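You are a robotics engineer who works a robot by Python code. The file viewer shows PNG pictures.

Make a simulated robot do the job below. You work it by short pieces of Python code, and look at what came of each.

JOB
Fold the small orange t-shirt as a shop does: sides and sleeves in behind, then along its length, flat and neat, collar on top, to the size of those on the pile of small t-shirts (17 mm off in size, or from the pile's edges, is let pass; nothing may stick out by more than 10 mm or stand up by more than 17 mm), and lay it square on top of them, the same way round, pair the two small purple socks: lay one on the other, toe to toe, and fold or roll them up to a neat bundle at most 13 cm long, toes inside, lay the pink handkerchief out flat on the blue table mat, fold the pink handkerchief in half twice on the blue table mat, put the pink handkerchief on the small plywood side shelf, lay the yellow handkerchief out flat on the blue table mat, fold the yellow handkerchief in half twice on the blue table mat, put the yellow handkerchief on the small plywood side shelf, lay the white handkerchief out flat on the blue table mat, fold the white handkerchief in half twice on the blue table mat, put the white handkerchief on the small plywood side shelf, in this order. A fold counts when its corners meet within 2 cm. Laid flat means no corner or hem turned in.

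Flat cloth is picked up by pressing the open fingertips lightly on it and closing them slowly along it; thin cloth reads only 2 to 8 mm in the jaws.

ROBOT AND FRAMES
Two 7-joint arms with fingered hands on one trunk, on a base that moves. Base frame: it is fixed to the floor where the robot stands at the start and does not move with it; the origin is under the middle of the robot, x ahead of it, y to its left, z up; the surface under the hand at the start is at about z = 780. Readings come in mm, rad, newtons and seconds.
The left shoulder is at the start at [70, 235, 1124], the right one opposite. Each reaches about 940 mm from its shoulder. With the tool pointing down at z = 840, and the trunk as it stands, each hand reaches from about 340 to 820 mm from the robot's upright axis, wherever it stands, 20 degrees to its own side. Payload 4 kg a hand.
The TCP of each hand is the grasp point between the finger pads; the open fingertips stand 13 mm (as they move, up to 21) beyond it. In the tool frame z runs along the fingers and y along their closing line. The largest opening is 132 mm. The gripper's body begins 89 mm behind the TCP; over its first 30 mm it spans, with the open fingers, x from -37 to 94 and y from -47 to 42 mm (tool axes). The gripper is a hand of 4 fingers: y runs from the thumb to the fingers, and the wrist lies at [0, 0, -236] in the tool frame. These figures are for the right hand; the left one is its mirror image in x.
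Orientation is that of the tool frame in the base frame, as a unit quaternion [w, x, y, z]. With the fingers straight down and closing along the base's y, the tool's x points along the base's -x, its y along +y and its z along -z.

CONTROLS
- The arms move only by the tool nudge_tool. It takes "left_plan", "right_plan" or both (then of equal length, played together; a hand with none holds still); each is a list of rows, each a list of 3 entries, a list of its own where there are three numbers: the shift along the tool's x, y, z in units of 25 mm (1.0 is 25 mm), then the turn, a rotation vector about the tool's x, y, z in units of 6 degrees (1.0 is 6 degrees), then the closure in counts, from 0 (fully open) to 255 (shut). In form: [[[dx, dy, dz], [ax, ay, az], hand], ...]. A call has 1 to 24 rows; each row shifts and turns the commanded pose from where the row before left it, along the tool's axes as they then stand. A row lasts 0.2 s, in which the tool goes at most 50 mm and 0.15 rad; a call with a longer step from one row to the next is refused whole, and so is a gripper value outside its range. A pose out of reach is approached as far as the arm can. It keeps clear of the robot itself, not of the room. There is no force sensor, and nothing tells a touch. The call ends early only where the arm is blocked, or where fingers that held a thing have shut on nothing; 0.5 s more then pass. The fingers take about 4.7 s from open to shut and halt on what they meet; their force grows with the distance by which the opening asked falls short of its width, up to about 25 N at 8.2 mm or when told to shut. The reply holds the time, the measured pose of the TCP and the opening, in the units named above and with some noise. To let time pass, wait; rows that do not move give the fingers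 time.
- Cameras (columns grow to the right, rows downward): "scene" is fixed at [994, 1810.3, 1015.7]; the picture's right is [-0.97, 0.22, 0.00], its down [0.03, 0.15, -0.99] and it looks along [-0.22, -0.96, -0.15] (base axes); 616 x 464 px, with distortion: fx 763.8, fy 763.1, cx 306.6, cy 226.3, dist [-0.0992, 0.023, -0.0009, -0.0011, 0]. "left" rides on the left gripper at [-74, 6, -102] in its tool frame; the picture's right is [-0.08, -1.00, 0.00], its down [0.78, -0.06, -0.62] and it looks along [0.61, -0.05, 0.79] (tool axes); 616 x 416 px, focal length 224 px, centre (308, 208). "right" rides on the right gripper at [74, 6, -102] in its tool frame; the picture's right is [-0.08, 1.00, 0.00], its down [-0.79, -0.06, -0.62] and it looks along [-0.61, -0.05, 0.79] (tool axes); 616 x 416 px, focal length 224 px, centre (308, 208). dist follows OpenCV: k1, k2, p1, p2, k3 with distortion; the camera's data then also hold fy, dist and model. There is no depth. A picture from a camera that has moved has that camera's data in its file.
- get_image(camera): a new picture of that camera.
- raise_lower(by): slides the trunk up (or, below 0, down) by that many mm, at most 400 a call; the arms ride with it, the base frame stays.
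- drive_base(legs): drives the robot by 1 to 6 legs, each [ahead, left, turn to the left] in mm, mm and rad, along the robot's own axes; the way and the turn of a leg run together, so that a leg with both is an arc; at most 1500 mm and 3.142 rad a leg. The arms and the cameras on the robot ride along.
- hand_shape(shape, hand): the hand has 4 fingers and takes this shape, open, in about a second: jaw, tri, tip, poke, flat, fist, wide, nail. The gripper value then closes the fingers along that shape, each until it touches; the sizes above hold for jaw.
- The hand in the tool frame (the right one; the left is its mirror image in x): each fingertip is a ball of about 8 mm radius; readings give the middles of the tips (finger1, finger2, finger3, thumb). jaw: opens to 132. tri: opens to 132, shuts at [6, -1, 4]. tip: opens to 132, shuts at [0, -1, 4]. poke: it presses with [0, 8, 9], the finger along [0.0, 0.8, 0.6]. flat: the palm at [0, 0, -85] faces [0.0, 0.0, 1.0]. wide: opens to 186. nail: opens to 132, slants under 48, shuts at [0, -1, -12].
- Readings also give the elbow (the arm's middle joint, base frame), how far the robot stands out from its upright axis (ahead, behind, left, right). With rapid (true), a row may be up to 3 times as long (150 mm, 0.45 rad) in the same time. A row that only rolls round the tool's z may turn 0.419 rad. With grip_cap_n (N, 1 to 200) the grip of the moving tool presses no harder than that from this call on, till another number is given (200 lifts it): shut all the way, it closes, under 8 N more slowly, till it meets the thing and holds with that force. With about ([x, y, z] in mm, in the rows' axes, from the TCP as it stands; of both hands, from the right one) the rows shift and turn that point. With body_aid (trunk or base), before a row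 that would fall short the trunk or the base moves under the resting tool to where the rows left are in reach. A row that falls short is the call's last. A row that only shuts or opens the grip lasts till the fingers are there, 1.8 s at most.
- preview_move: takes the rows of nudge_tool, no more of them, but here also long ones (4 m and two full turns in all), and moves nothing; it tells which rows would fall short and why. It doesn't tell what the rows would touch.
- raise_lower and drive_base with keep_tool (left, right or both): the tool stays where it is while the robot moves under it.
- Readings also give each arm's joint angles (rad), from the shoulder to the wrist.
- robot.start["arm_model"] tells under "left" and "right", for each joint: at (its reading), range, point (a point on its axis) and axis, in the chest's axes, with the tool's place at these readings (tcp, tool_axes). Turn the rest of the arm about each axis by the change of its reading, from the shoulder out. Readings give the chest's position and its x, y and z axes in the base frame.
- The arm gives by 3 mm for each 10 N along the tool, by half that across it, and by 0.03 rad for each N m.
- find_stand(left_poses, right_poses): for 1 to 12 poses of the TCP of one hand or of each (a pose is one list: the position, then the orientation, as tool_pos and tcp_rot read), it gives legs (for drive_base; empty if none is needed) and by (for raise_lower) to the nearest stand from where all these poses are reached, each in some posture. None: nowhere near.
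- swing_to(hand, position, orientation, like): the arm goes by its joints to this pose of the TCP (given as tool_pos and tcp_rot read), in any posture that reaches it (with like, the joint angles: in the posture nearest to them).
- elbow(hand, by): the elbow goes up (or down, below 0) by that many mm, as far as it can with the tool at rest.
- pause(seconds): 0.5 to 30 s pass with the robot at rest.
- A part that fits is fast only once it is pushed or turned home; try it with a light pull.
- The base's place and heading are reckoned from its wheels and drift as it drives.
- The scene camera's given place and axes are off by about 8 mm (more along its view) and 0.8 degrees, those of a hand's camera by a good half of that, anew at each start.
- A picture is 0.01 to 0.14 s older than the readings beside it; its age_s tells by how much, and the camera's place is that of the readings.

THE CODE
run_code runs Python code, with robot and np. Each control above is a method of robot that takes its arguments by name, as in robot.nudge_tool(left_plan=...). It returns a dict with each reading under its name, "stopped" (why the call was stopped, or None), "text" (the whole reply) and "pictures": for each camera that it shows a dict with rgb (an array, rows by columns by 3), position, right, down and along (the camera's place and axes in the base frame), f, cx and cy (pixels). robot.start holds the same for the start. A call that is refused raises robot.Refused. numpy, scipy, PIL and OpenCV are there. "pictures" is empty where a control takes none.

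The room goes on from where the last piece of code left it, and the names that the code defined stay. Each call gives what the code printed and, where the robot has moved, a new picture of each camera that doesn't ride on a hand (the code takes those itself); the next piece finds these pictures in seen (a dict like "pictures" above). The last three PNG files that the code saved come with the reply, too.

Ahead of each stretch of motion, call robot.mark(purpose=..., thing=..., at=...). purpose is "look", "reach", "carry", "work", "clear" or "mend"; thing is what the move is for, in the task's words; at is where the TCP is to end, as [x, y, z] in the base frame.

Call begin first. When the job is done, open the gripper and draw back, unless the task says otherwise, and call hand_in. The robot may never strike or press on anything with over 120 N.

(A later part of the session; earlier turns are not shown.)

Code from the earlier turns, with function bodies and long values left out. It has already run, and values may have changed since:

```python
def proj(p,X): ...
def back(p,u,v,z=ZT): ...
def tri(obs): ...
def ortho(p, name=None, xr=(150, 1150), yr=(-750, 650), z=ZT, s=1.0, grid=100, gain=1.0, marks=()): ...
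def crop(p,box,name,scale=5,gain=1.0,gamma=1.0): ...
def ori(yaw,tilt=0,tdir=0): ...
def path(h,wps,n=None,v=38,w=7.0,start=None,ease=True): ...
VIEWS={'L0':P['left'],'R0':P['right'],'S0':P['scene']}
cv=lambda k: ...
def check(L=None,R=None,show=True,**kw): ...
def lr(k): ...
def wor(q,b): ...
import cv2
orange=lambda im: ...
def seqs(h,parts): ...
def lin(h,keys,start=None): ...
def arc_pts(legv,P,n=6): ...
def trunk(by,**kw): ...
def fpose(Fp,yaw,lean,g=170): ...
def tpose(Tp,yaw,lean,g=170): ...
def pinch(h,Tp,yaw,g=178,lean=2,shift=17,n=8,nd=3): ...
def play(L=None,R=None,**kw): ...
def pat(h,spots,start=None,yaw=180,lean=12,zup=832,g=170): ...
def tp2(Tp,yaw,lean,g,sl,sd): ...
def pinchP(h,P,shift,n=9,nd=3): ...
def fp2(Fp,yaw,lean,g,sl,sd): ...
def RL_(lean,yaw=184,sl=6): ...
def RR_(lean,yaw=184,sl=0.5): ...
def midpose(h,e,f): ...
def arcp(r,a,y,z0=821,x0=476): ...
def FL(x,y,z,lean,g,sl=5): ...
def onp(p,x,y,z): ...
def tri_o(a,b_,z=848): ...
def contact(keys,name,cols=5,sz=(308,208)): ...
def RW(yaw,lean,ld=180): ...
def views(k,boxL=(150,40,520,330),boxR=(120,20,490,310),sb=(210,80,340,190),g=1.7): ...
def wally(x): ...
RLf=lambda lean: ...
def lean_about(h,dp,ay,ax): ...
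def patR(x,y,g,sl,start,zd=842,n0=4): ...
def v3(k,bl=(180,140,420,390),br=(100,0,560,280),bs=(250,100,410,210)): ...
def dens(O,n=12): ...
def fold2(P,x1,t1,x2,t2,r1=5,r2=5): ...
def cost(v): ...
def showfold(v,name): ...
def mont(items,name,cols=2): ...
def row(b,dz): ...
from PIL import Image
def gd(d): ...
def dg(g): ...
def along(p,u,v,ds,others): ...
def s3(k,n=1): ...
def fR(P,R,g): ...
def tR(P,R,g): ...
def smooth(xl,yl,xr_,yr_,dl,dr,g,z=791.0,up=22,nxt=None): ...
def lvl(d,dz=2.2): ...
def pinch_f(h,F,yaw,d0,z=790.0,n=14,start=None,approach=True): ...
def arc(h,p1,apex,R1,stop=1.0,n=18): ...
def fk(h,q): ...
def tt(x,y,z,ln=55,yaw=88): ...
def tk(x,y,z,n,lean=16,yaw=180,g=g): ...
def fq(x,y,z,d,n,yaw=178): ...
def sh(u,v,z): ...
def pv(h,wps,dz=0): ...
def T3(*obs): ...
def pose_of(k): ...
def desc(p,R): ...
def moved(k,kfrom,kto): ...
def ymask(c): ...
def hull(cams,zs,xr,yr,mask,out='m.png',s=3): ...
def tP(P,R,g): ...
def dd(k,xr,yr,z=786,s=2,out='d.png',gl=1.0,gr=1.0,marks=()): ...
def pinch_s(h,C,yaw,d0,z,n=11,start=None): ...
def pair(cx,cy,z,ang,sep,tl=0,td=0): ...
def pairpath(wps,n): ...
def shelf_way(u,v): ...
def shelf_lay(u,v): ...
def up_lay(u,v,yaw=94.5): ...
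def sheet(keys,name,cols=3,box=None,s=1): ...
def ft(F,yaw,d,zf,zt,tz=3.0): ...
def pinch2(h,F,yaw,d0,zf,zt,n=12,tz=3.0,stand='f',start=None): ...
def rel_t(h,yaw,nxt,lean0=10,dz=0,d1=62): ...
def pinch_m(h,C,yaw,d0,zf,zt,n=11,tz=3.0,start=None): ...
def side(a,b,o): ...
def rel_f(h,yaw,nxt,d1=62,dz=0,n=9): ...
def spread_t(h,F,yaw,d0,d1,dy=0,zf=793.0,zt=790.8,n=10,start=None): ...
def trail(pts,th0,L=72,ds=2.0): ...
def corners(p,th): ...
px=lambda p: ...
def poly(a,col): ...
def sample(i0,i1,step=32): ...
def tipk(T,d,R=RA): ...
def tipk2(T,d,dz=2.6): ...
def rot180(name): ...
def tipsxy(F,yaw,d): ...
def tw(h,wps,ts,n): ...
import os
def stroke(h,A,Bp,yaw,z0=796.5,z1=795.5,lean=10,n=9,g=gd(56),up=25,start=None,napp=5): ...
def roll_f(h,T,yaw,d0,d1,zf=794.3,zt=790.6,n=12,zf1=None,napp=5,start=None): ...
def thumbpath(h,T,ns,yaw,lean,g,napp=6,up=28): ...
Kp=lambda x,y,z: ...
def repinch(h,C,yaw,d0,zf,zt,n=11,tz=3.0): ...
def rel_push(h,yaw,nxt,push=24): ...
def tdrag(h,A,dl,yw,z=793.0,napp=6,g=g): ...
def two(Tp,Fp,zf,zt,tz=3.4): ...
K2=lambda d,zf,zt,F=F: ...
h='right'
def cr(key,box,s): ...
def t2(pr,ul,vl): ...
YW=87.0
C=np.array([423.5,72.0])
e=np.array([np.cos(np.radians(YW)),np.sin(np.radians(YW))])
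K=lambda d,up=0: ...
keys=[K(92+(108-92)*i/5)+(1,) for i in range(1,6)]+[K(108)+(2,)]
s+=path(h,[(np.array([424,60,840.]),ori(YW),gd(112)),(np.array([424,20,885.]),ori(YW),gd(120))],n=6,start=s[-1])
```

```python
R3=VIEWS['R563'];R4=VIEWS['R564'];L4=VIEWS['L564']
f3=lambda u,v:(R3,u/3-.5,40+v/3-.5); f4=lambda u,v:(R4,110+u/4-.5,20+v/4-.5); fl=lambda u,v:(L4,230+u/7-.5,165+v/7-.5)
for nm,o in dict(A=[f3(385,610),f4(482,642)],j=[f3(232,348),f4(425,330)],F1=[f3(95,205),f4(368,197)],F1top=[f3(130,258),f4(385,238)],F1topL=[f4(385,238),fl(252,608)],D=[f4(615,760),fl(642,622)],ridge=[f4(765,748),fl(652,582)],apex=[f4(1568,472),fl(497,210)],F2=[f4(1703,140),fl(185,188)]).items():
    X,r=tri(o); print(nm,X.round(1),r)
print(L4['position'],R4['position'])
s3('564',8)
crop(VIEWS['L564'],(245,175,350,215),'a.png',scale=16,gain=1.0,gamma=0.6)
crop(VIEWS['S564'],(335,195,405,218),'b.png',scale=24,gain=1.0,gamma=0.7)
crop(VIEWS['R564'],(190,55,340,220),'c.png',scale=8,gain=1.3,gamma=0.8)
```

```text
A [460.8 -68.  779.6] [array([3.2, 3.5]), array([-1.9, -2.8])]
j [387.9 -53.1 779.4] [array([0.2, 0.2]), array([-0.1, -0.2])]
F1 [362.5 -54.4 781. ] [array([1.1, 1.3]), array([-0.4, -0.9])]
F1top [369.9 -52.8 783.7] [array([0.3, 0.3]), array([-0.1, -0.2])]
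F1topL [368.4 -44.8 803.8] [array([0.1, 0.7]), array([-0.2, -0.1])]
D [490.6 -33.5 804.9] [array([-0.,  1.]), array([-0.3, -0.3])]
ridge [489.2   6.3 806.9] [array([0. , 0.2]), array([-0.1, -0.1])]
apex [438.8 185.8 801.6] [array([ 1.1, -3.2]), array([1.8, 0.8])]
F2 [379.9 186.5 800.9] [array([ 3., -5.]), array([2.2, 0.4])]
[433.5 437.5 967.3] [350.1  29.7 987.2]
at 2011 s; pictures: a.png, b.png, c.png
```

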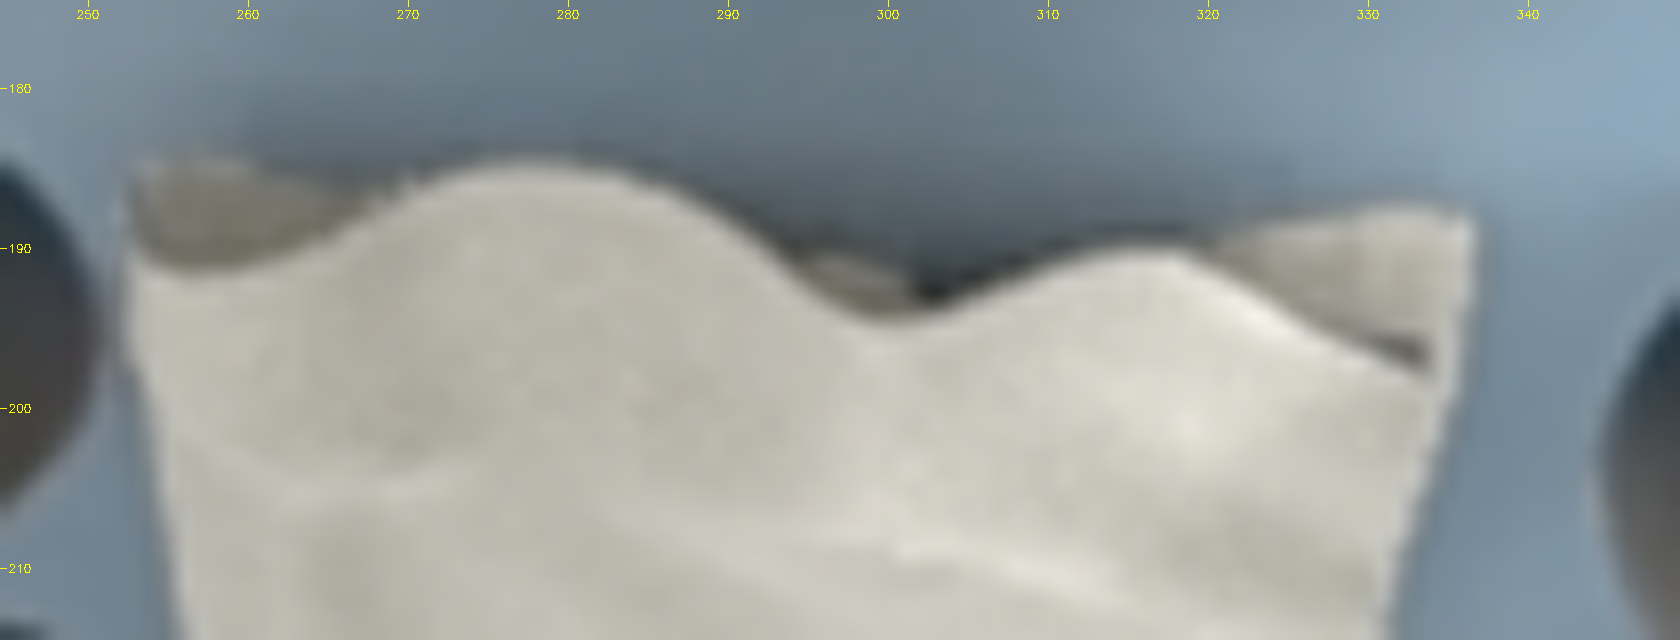

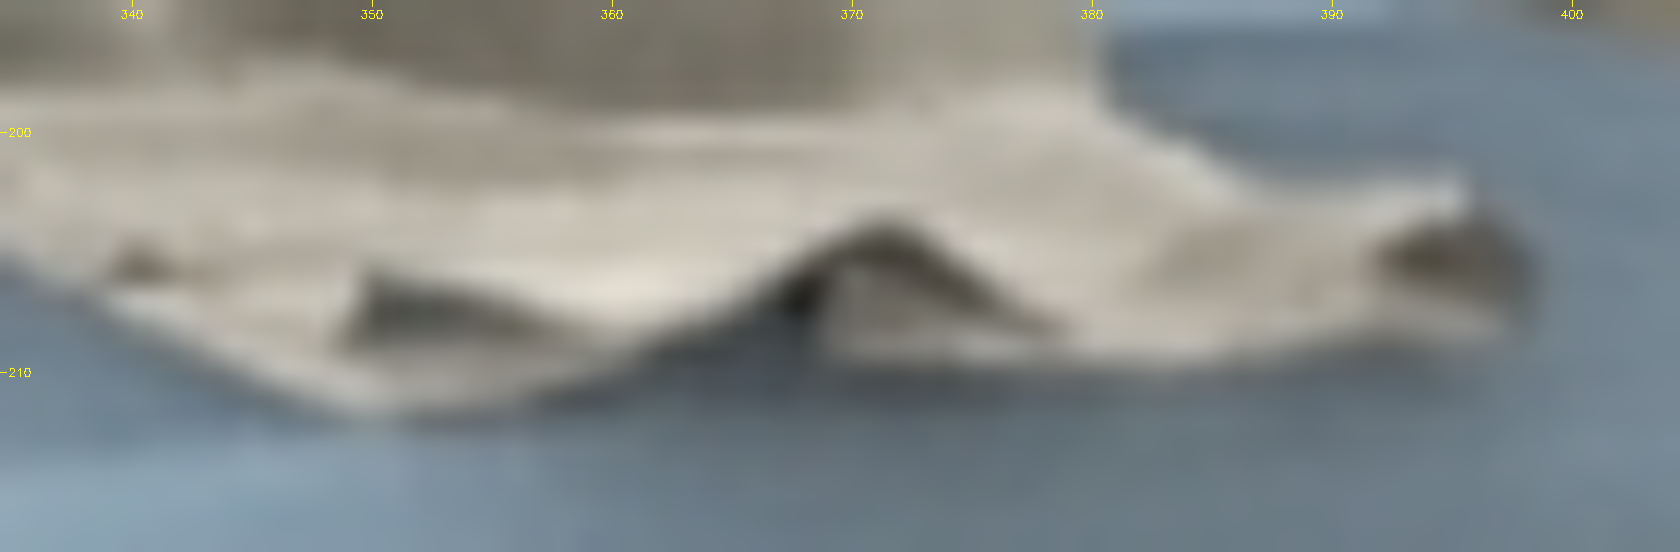

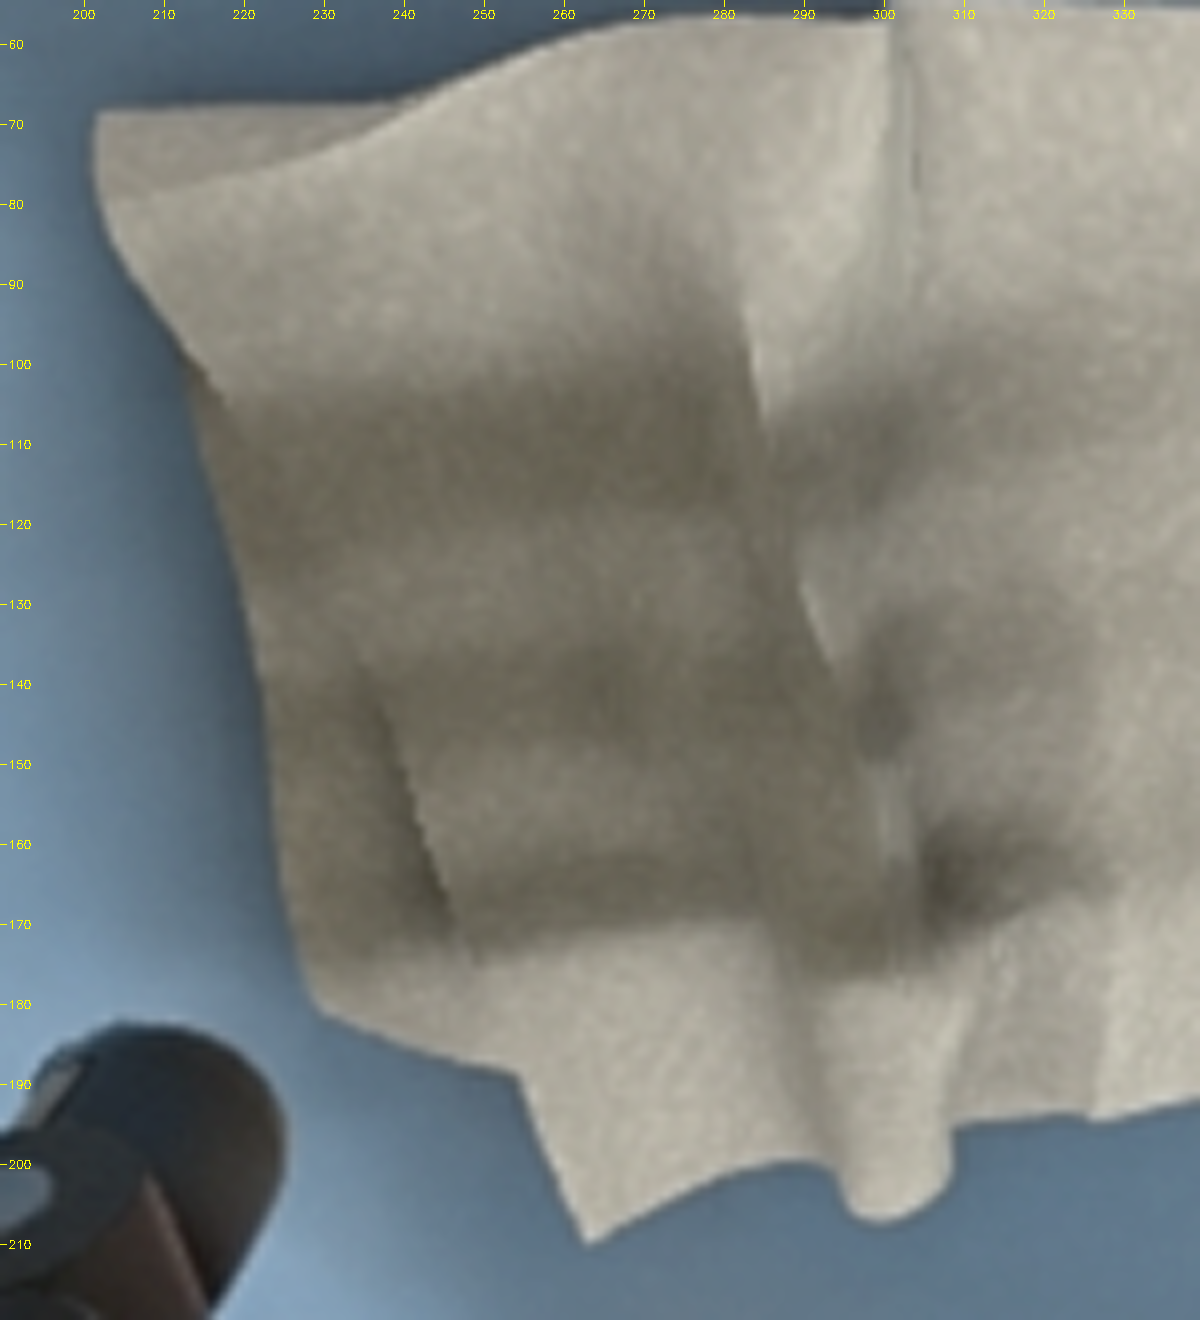

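```python
ks=[k for k in VIEWS if k.startswith('R') and k[1:4].isdigit() and int(k[1:4])>=545]
print(ks)
ims=[]
for k in ks:
    ortho(cv(k),'_a.png',z=786,xr=(400,520),yr=(-100,20),s=3,grid=50,gain=1.5)
    a=np.array(Image.open('_a.png')).copy(); cv2.putText(a,k,(5,a.shape[0]-8),0,0.7,(255,255,0),2); ims.append(a)
os.remove('_a.png')
while len(ims)%5: ims.append(ims[0]*0)
Image.fromarray(np.vstack([np.hstack(ims[i:i+5]) for i in range(0,len(ims),5)])).save('a.png')
```

```text
['R545', 'R546', 'R547', 'R548', 'R549', 'R550', 'R551', 'R552', 'R553', 'R554', 'R555', 'R556', 'R557', 'R558', 'R559', 'R560', 'R561a', 'R561', 'R562', 'R563', 'R564']
at 2011 s; pictures: a.png
```

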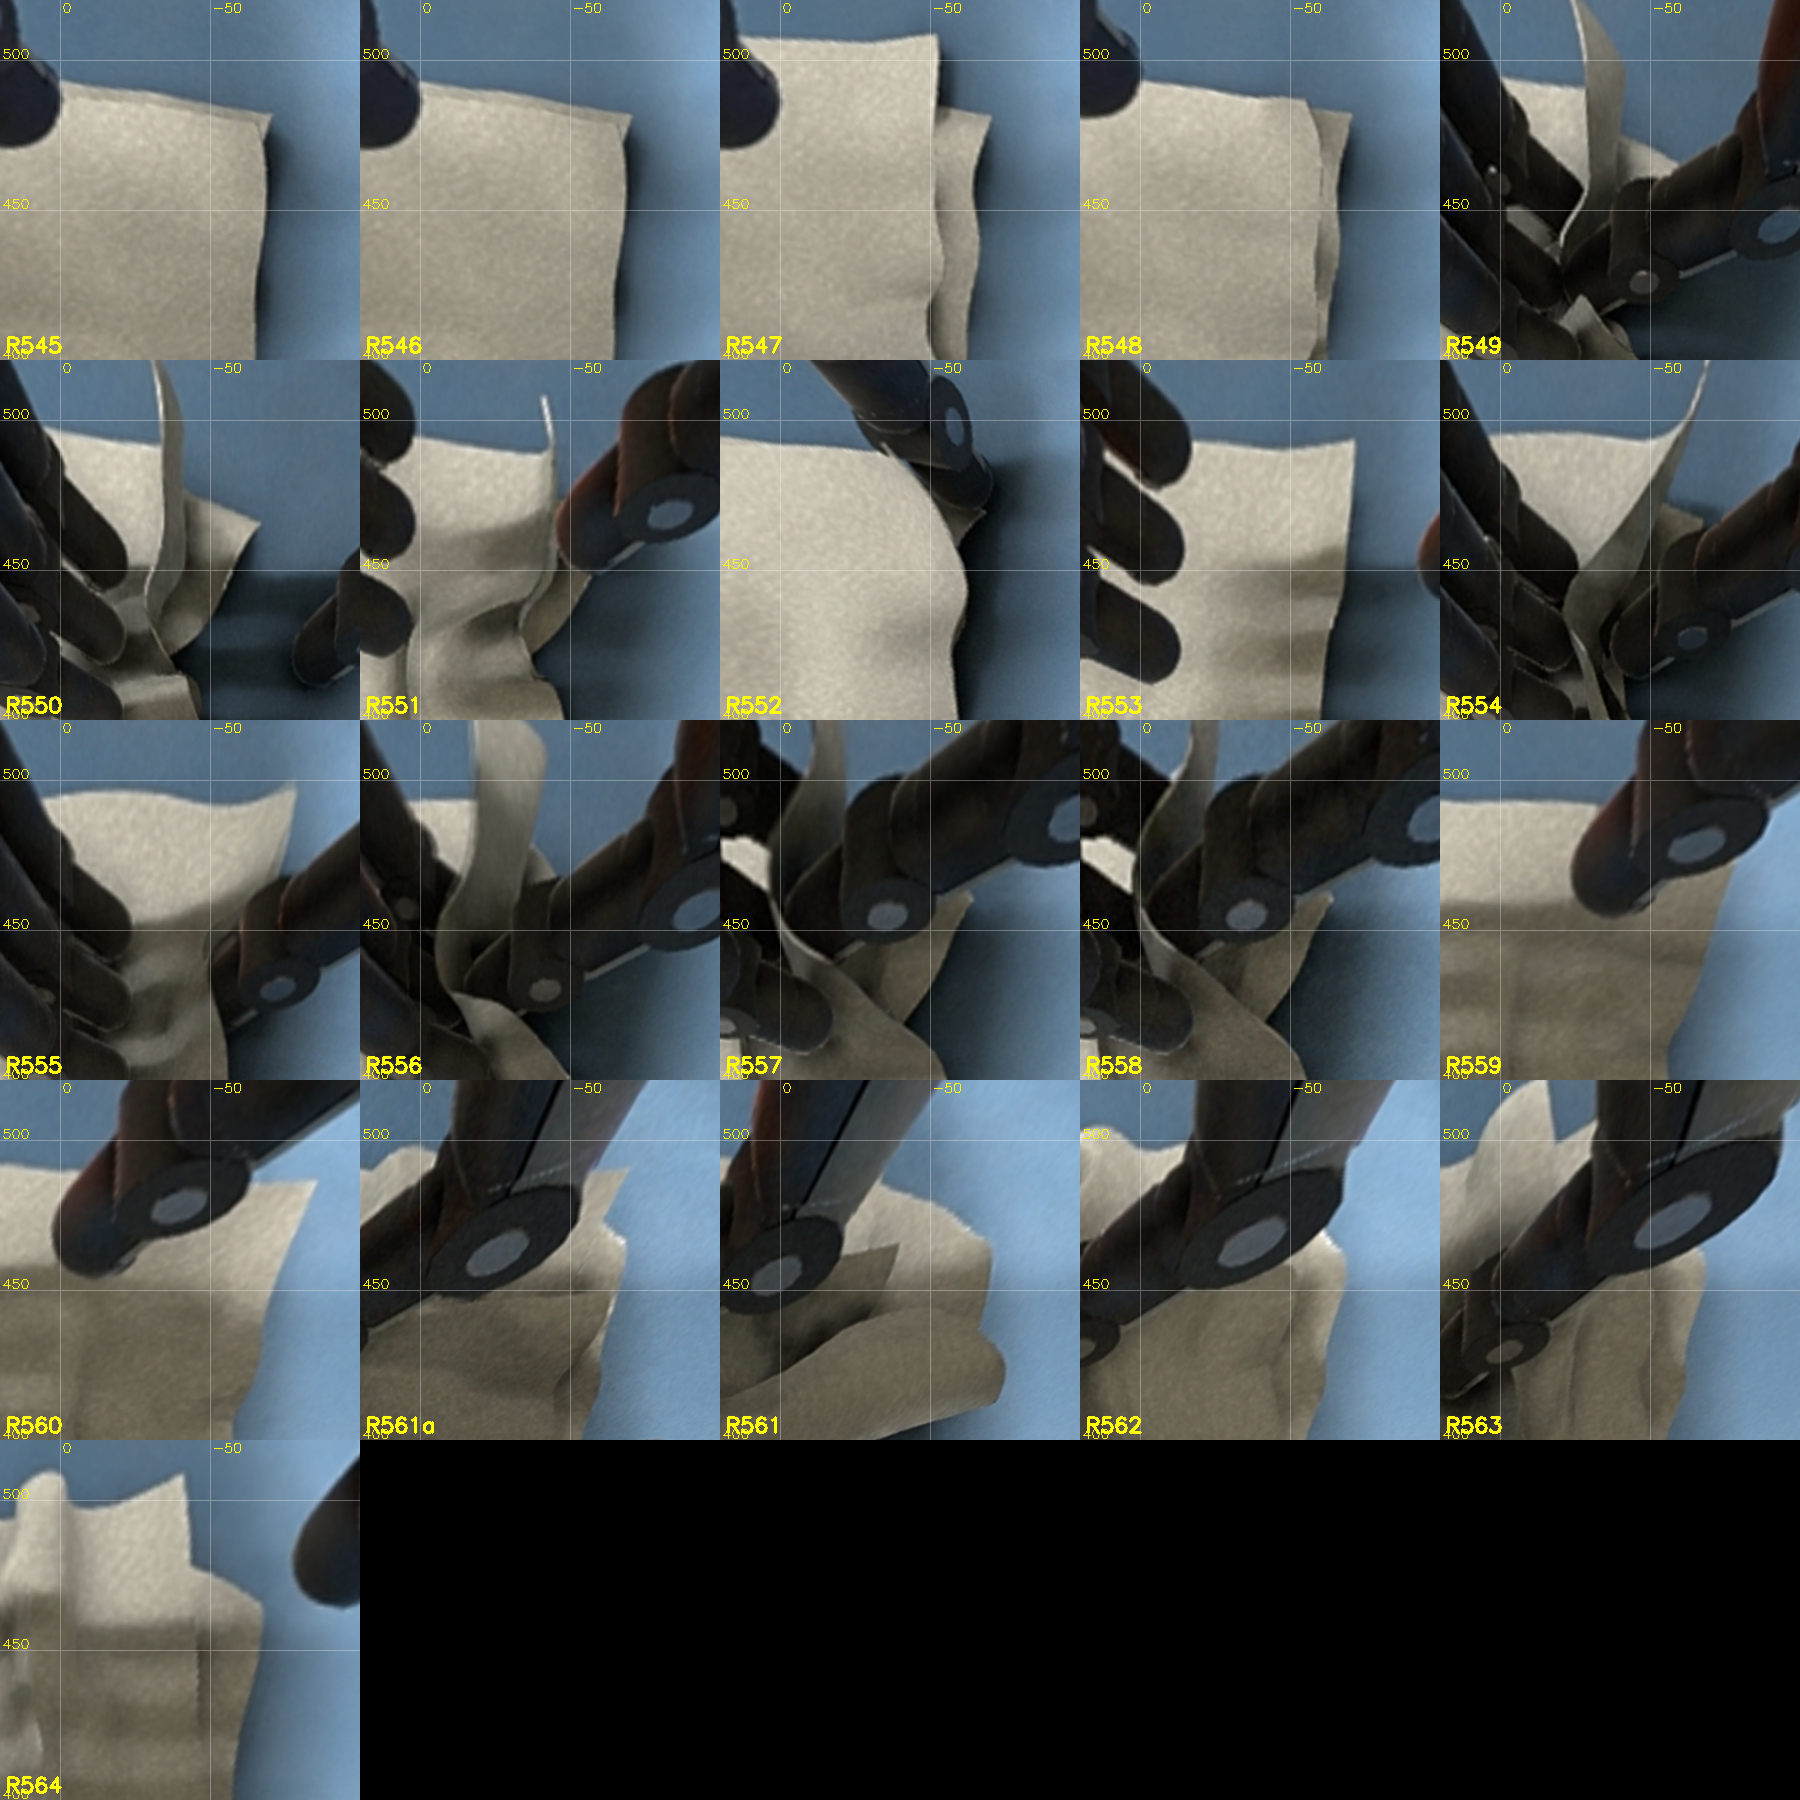

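```python
robot.mark(purpose='mend',thing='white handkerchief',at=[470,-5,850])
s=path(h,[(np.array([450,10,885.]),ori(177),gd(100)),(np.array([478,-12,862.]),ori(267),gd(90))],n=12)
print(check(h,s) if False else '')
```

```text
at 2011 s; pictures: none, as the robot has not moved
```

```python
s=path(h,[(np.array([450,10,885.]),ori(177),gd(100)),(np.array([478,-12,862.]),ori(267),gd(90))],n=24)
if check(R=s):
    play(R=s)
    s3('565',3)
    cr('R565',(110,20,550,270),4).save('a.png')
    dd('565',(320,560),(-120,260),z=786,s=2.5)
```

```text
every row is in reach
right pos [478.8 -11.4 863.1] err [0.8 0.6 1.1] rot err deg [ 0.1 -0.   0. ] w 71.0 g 115.90909090909092 
   q [1.988, 0.225, -2.201, 1.892, -0.946, 0.215, -1.443] elbow [395.2, -247.0, 1333.1] 
   tips [[23.4, 43.4, 4.5], [0.1, 43.9, 5.2], [-23.2, 43.3, 4.9], [0.1, -45.0, 2.1]]
t 2016.6 base [-7.7, 25.6, 0.033] chest [9.9, 29.3, 1211.4] stopped None
at 2017 s; pictures: scene, a.png, d.png
```

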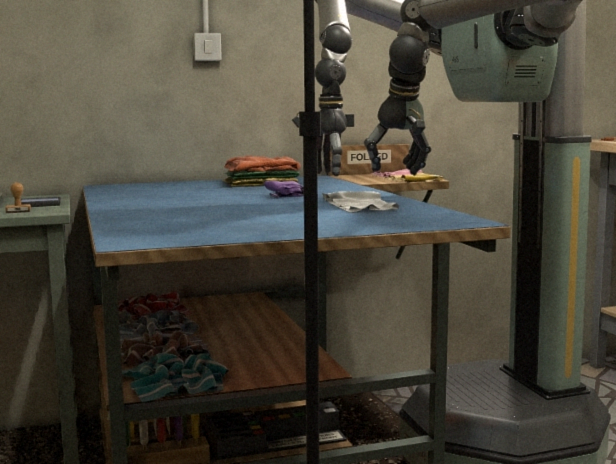

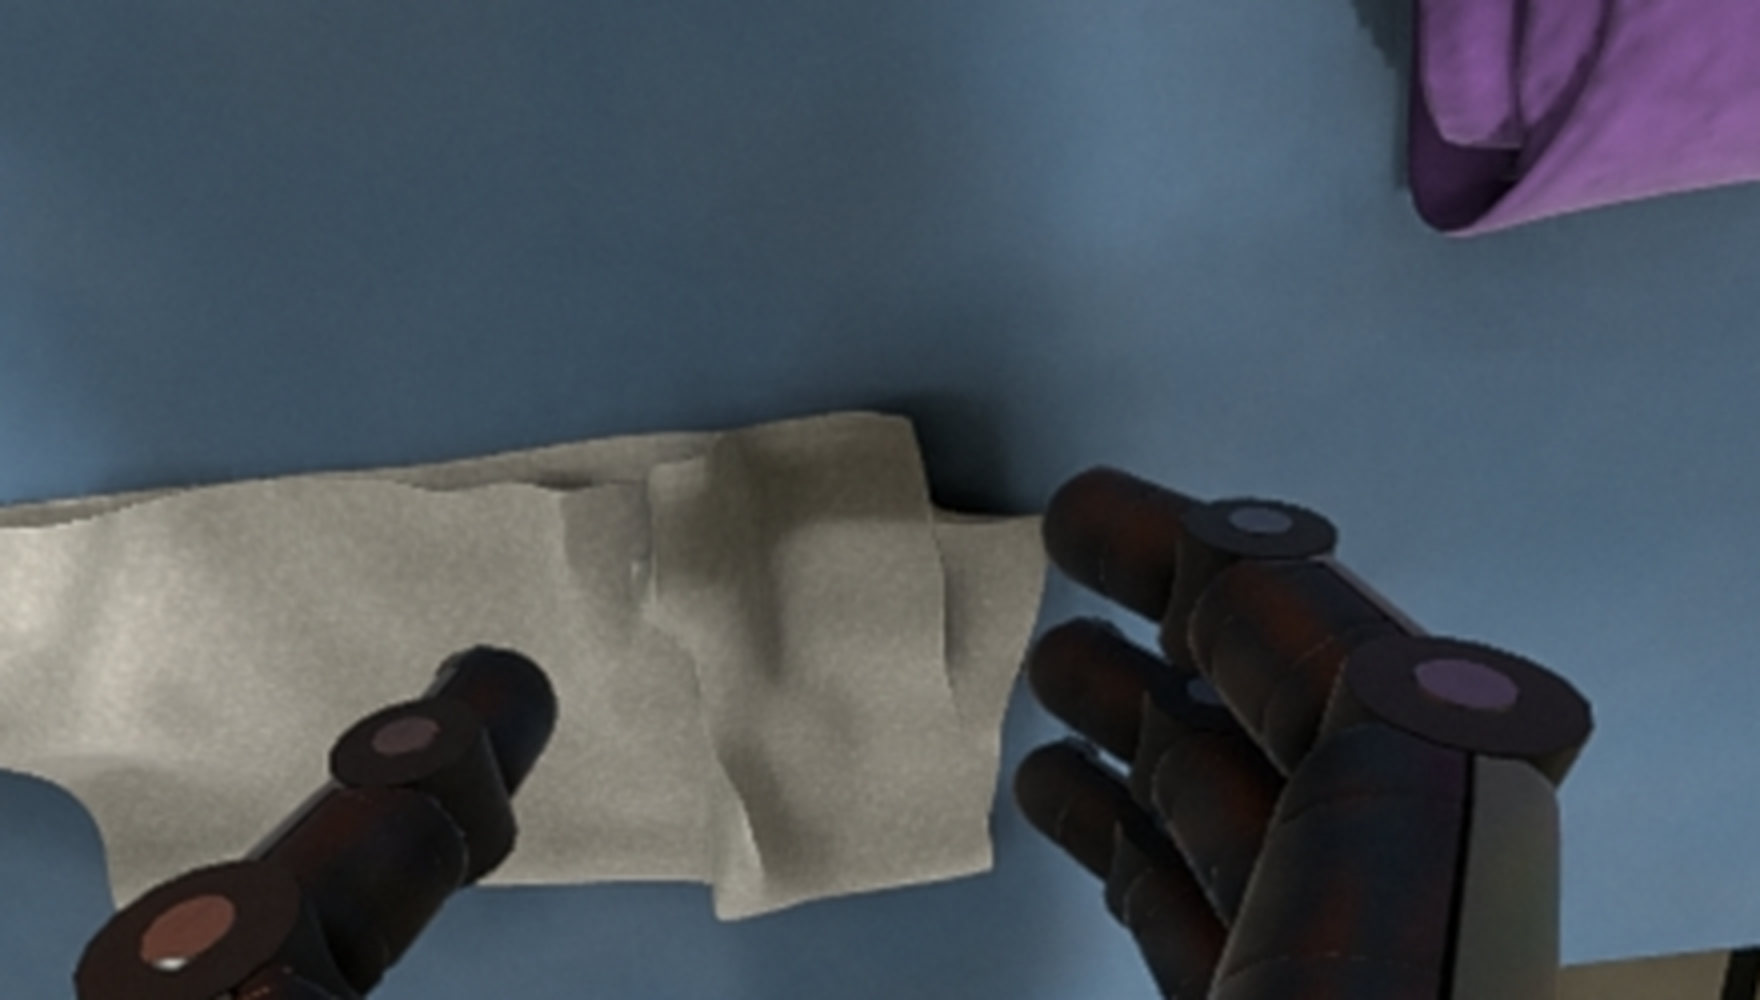

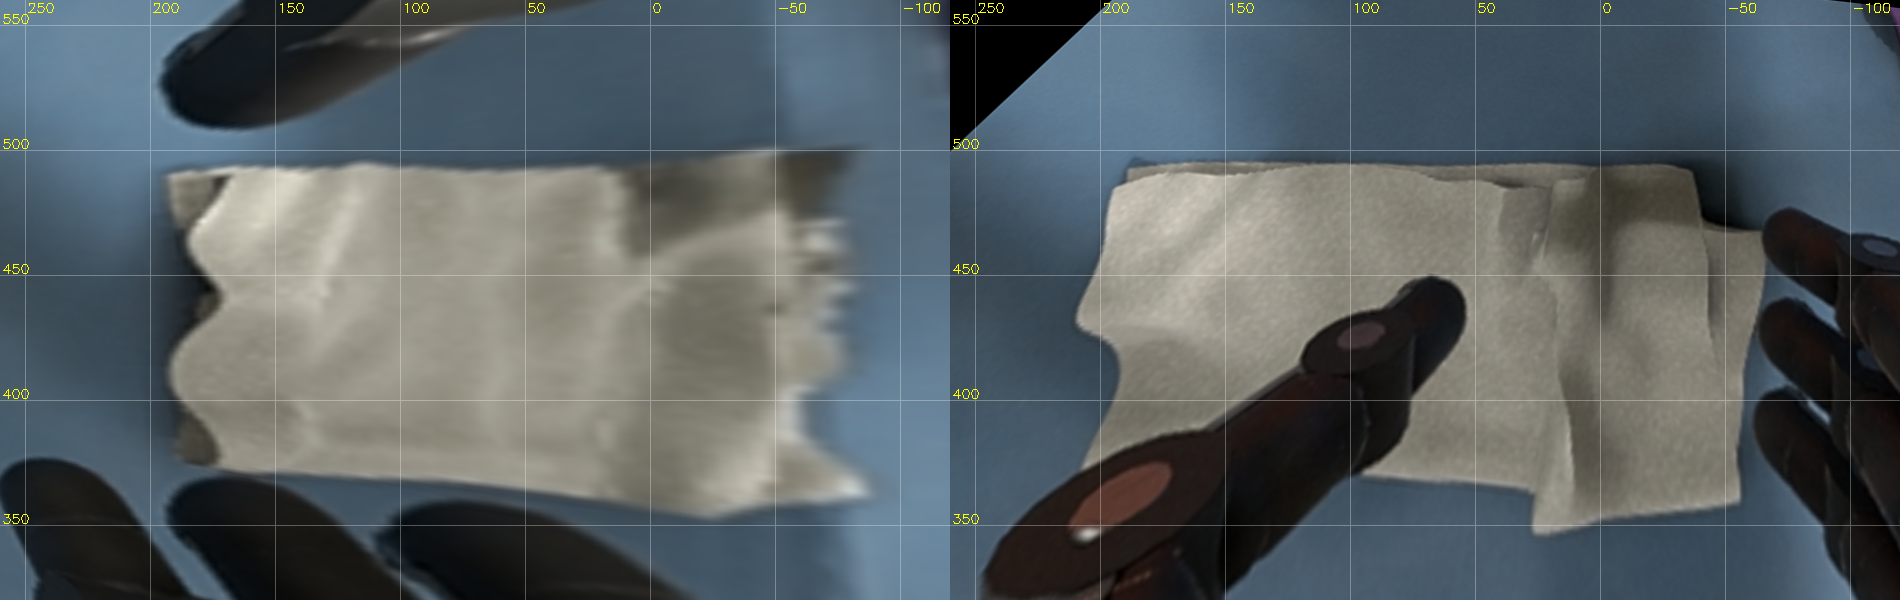

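```python
s3('565',8)
crop(VIEWS['R565'],(270,105,390,205),'a.png',scale=12,gain=1.6,gamma=0.6)
R5=VIEWS['R565']; f5=lambda u,v:(R5,110+u/4-.5,20+v/4-.5)
for nm,o in dict(A=[f5(1046,516),f4(482,642)],D=[f4(615,760),f5(912,417)],F1top=[f4(385,238),f5(992,868)]).items():
    X,r=tri(o); print(nm,X.round(1),r)
```

```text
A [464.8 -66.2 779. ] [array([1.3, 0.3]), array([ 1.1, -0.1])]
D [495.8 -35.9 796.4] [array([0.2, 0. ]), array([0.3, 0. ])]
F1top [369.3 -51.2 790. ] [array([-1.2, -0. ]), array([-0.8, -0.2])]
at 2017 s; pictures: a.png
```

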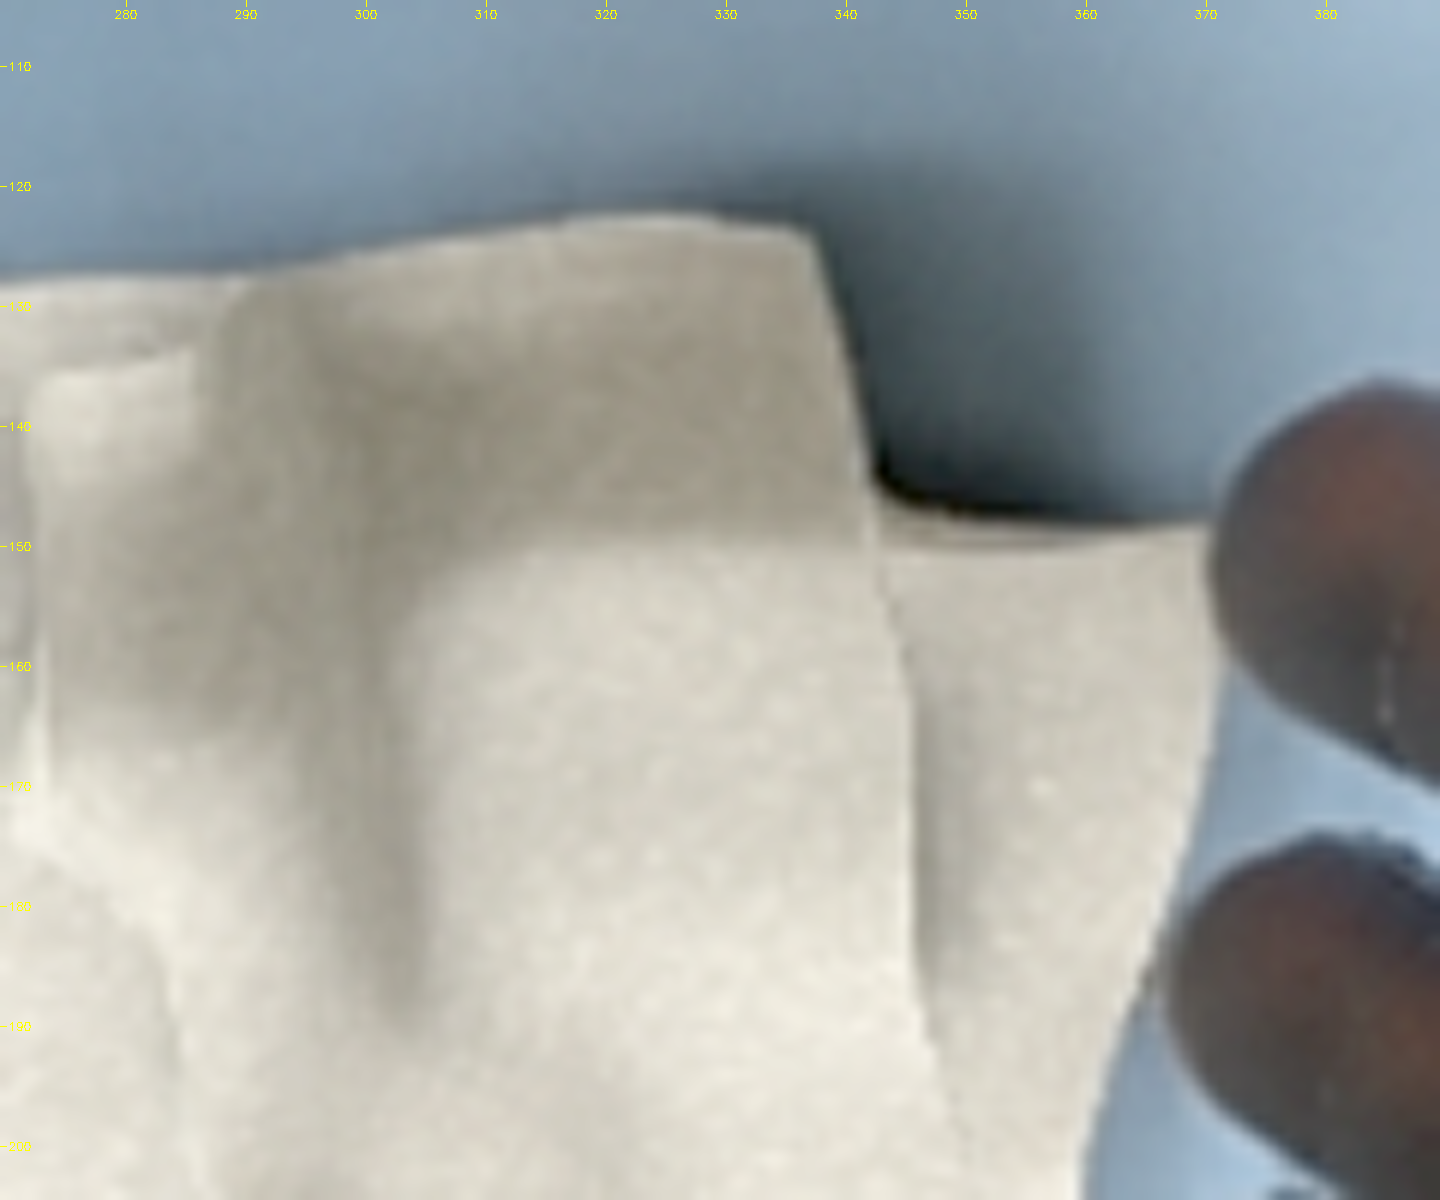

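```python
robot.mark(purpose='mend',thing='white handkerchief',at=[441,3,795])
yw=264; T=np.array([447,56.]); e=np.array([np.cos(np.radians(yw)),np.sin(np.radians(yw))])
K=lambda d,up=0: ft(T+e*d,yw,d,790.8+up,790.2+up,3.3)
a=K(78,26); s=path(h,[a],n=5)
keys=[K(78,8)+(2,),K(78)+(2,)]+[K(78+28*i/9)+(1,) for i in range(1,10)]+[K(106)+(1,)]
s+=lin(h,keys,start=a)
play(R=s)
s3('566',3)
cr('R566',(0,20,616,320),3).save('a.png')
dd('566',(320,560),(-120,260),z=786,s=2.5)
cr('L566',(230,165,360,275),7).save('_1.png'); cr('S566',(300,170,420,230),8).save('_2.png'); side('_1.png','_2.png','b.png')
```

```text
right pos [442.1   5.  796.9] err [0.7 2.3 2.2] rot err deg [ 0.3 -0.1  0. ] w 90.3 g 85.00000000000001 
   q [1.841, 0.143, -2.224, 1.894, -0.927, 0.065, -1.319] elbow [412.0, -219.0, 1285.3] 
   tips [[22.1, 52.8, 4.9], [0.1, 51.8, 5.4], [-22.4, 52.5, 5.0], [1.0, -57.3, 3.0]]
t 2020.8 base [-7.7, 25.7, 0.033] chest [9.4, 29.8, 1211.5] stopped None
at 2021 s; pictures: scene, a.png, d.png, b.png
```

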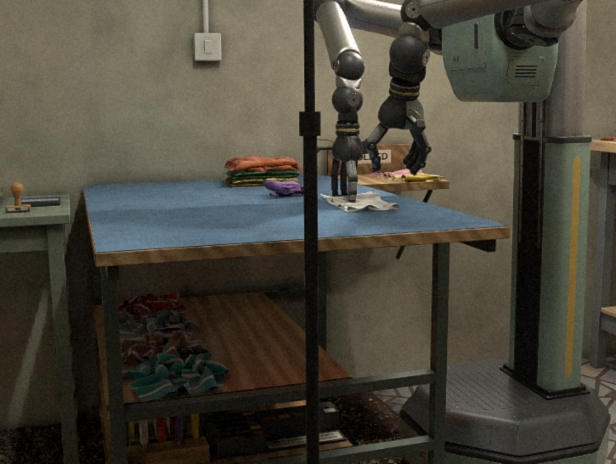

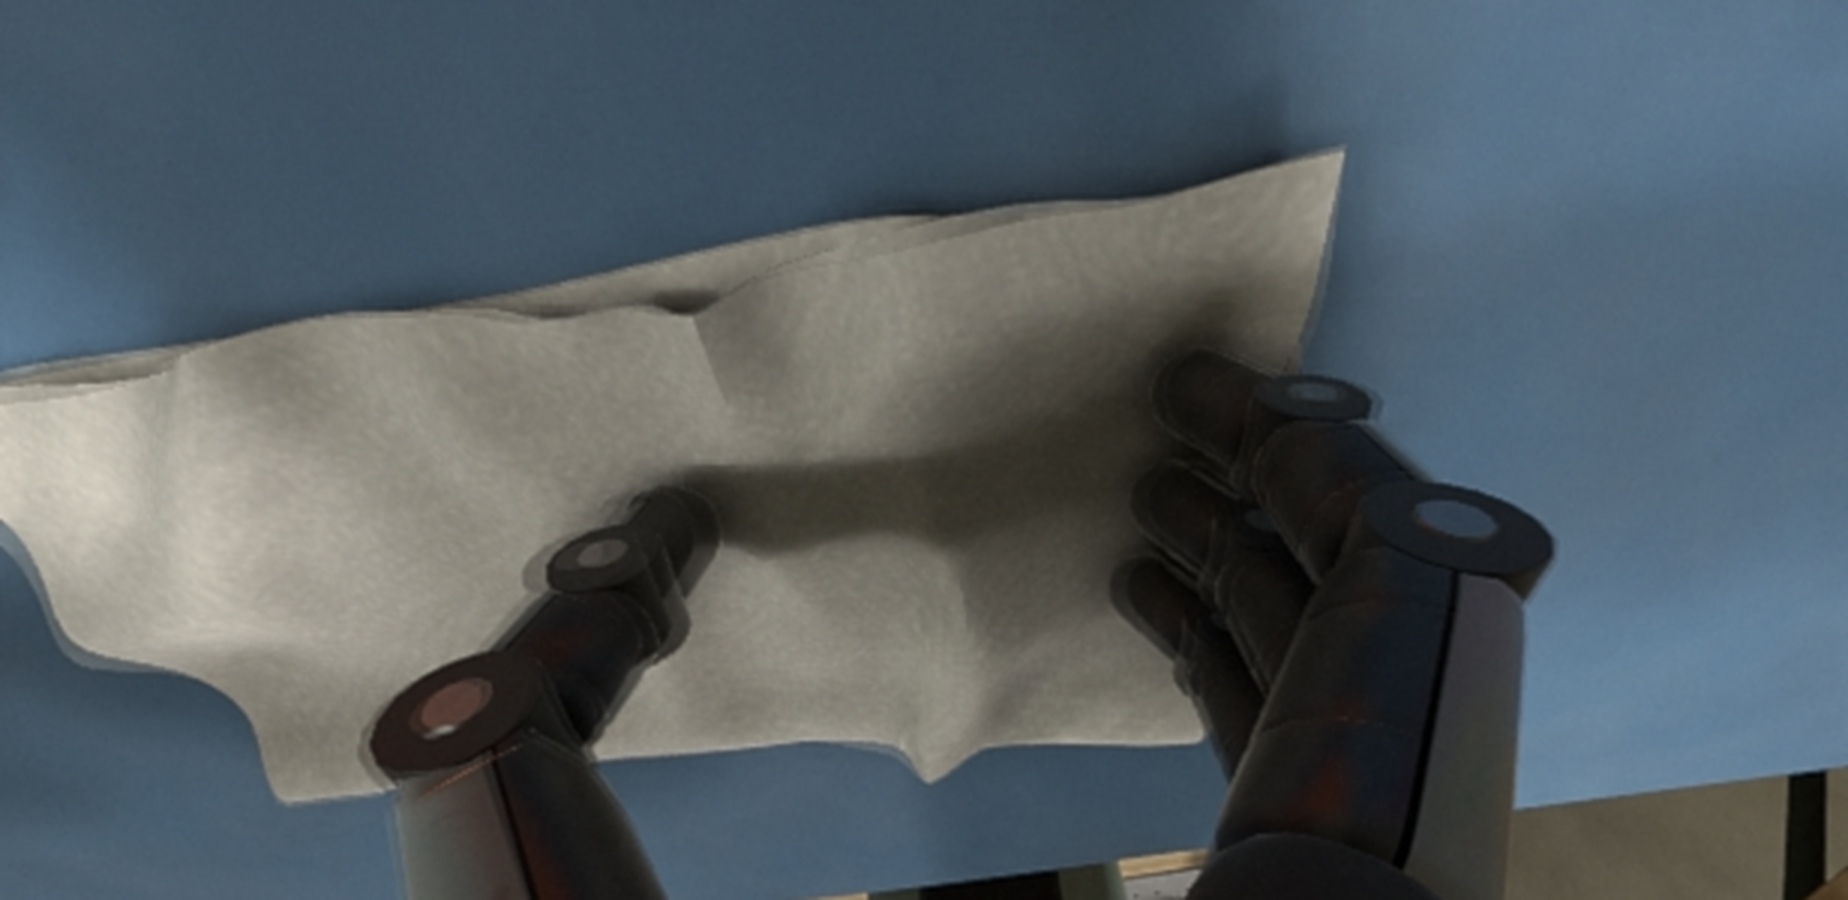

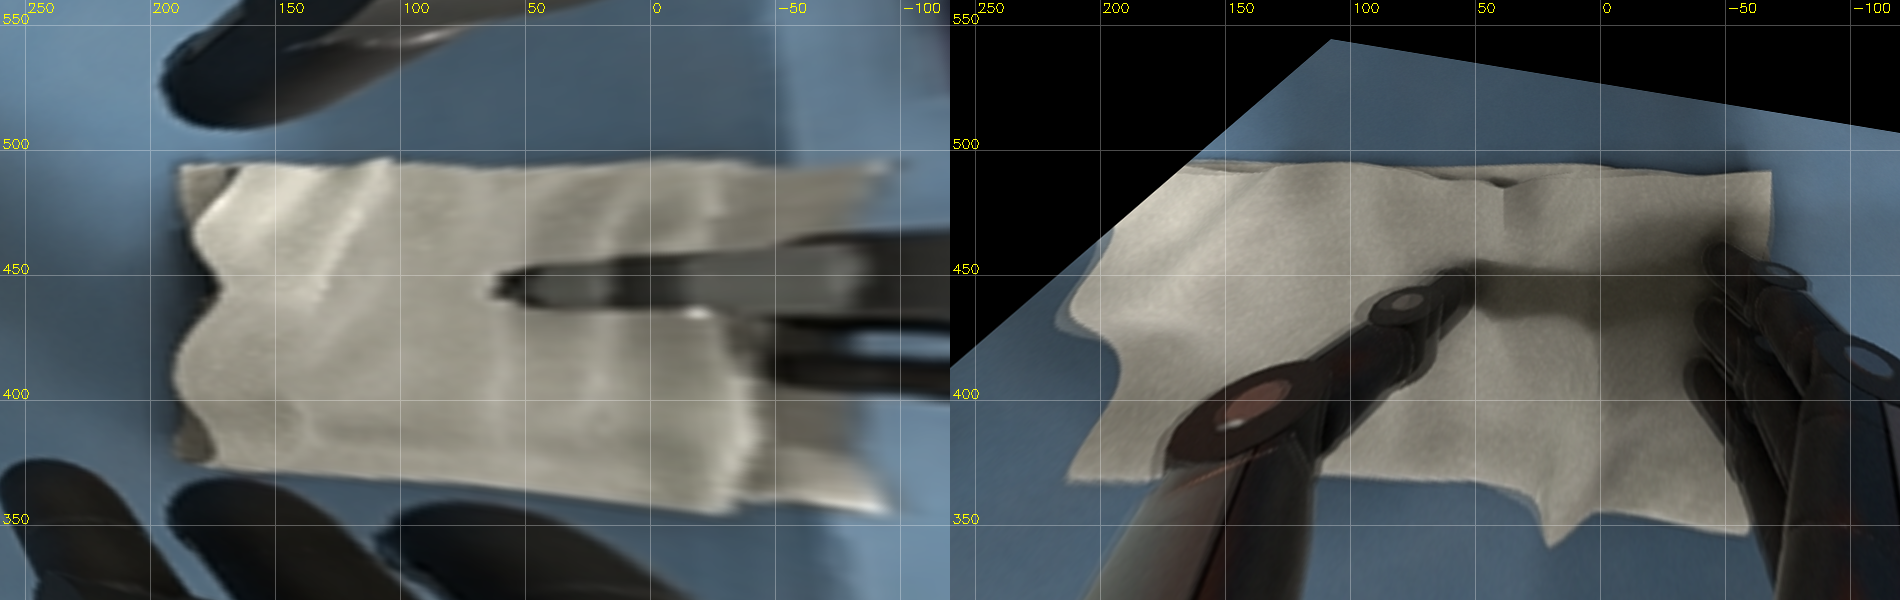

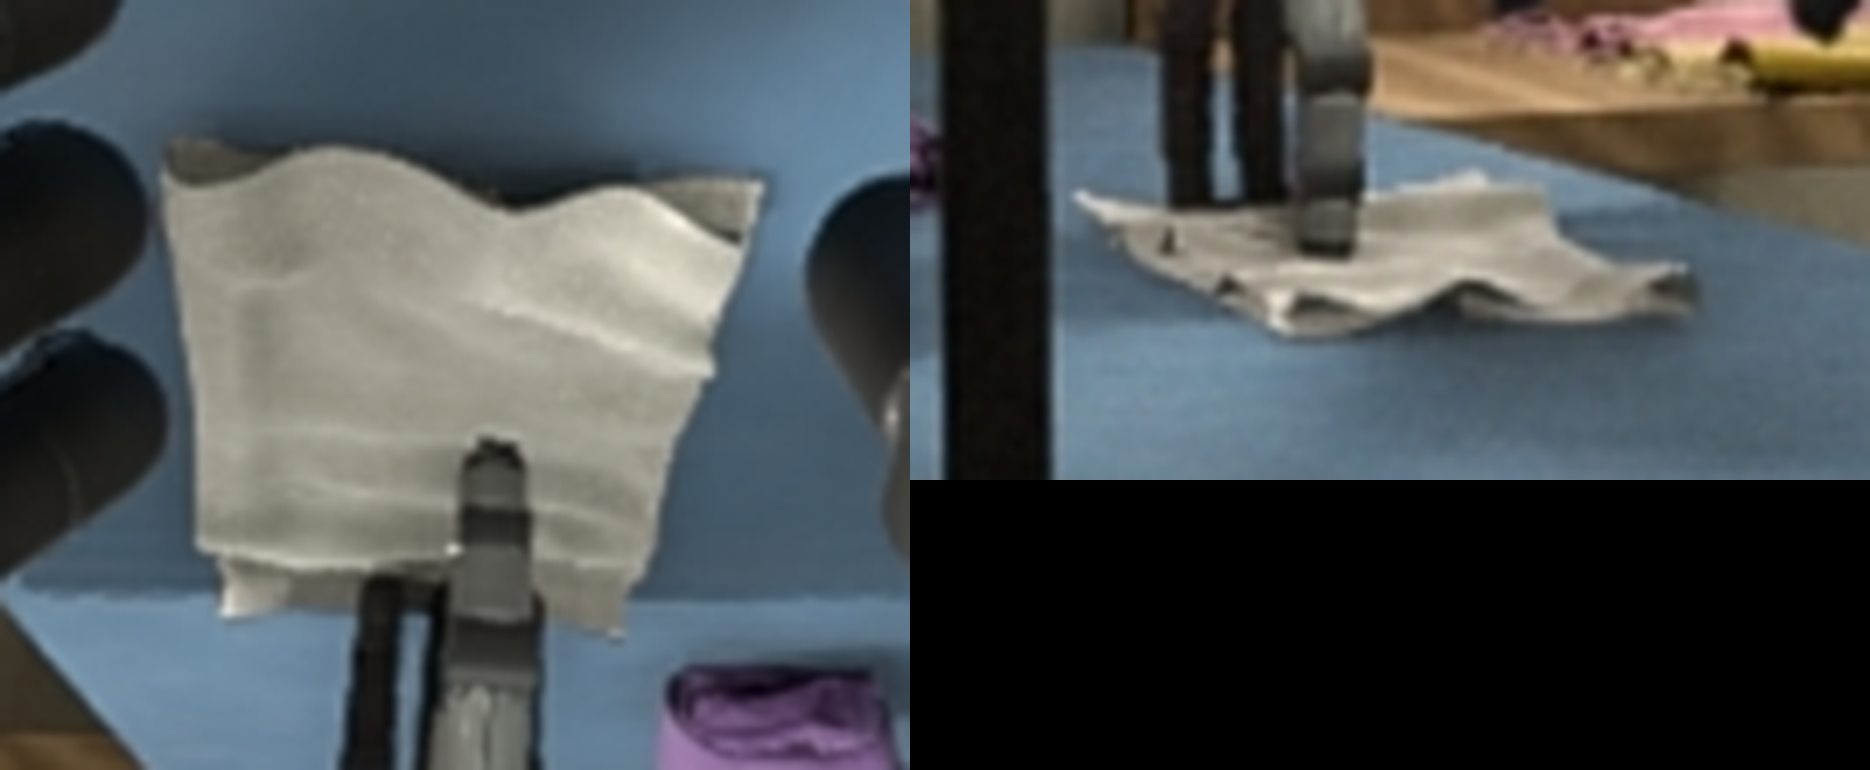

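```python
s3('566',10)
crop(VIEWS['L566'],(245,175,350,215),'a.png',scale=16,gain=1.0,gamma=0.55)
crop(VIEWS['S566'],(335,195,405,218),'b.png',scale=24,gain=1.0,gamma=0.6)
L6=VIEWS['L566'];R6=VIEWS['R566']
uv=proj(R6,np.array([434,213,786.])); print(tri([(R6,*uv),(L6,230+517/7-.5,165+210/7-.5)]))
for u,v in ((230+765/7,165+183/7),(230+335/7,165+148/7),(230+517/7,165+210/7)): print(back(L6,u-.5,v-.5,786),back(cv('L566'),u-.5,v-.5,786))
```

```text
(array([441.8, 186.5, 799.9]), [array([2.3, 2.4]), array([ 1.4, -0.4])])
[489.9 180.  786. ] [494.3 187.7 786. ]
[403.6 182.3 786. ] [408.9 190.5 786. ]
[440.6 164.4 786. ] [445.5 172.6 786. ]
at 2021 s; pictures: a.png, b.png
```

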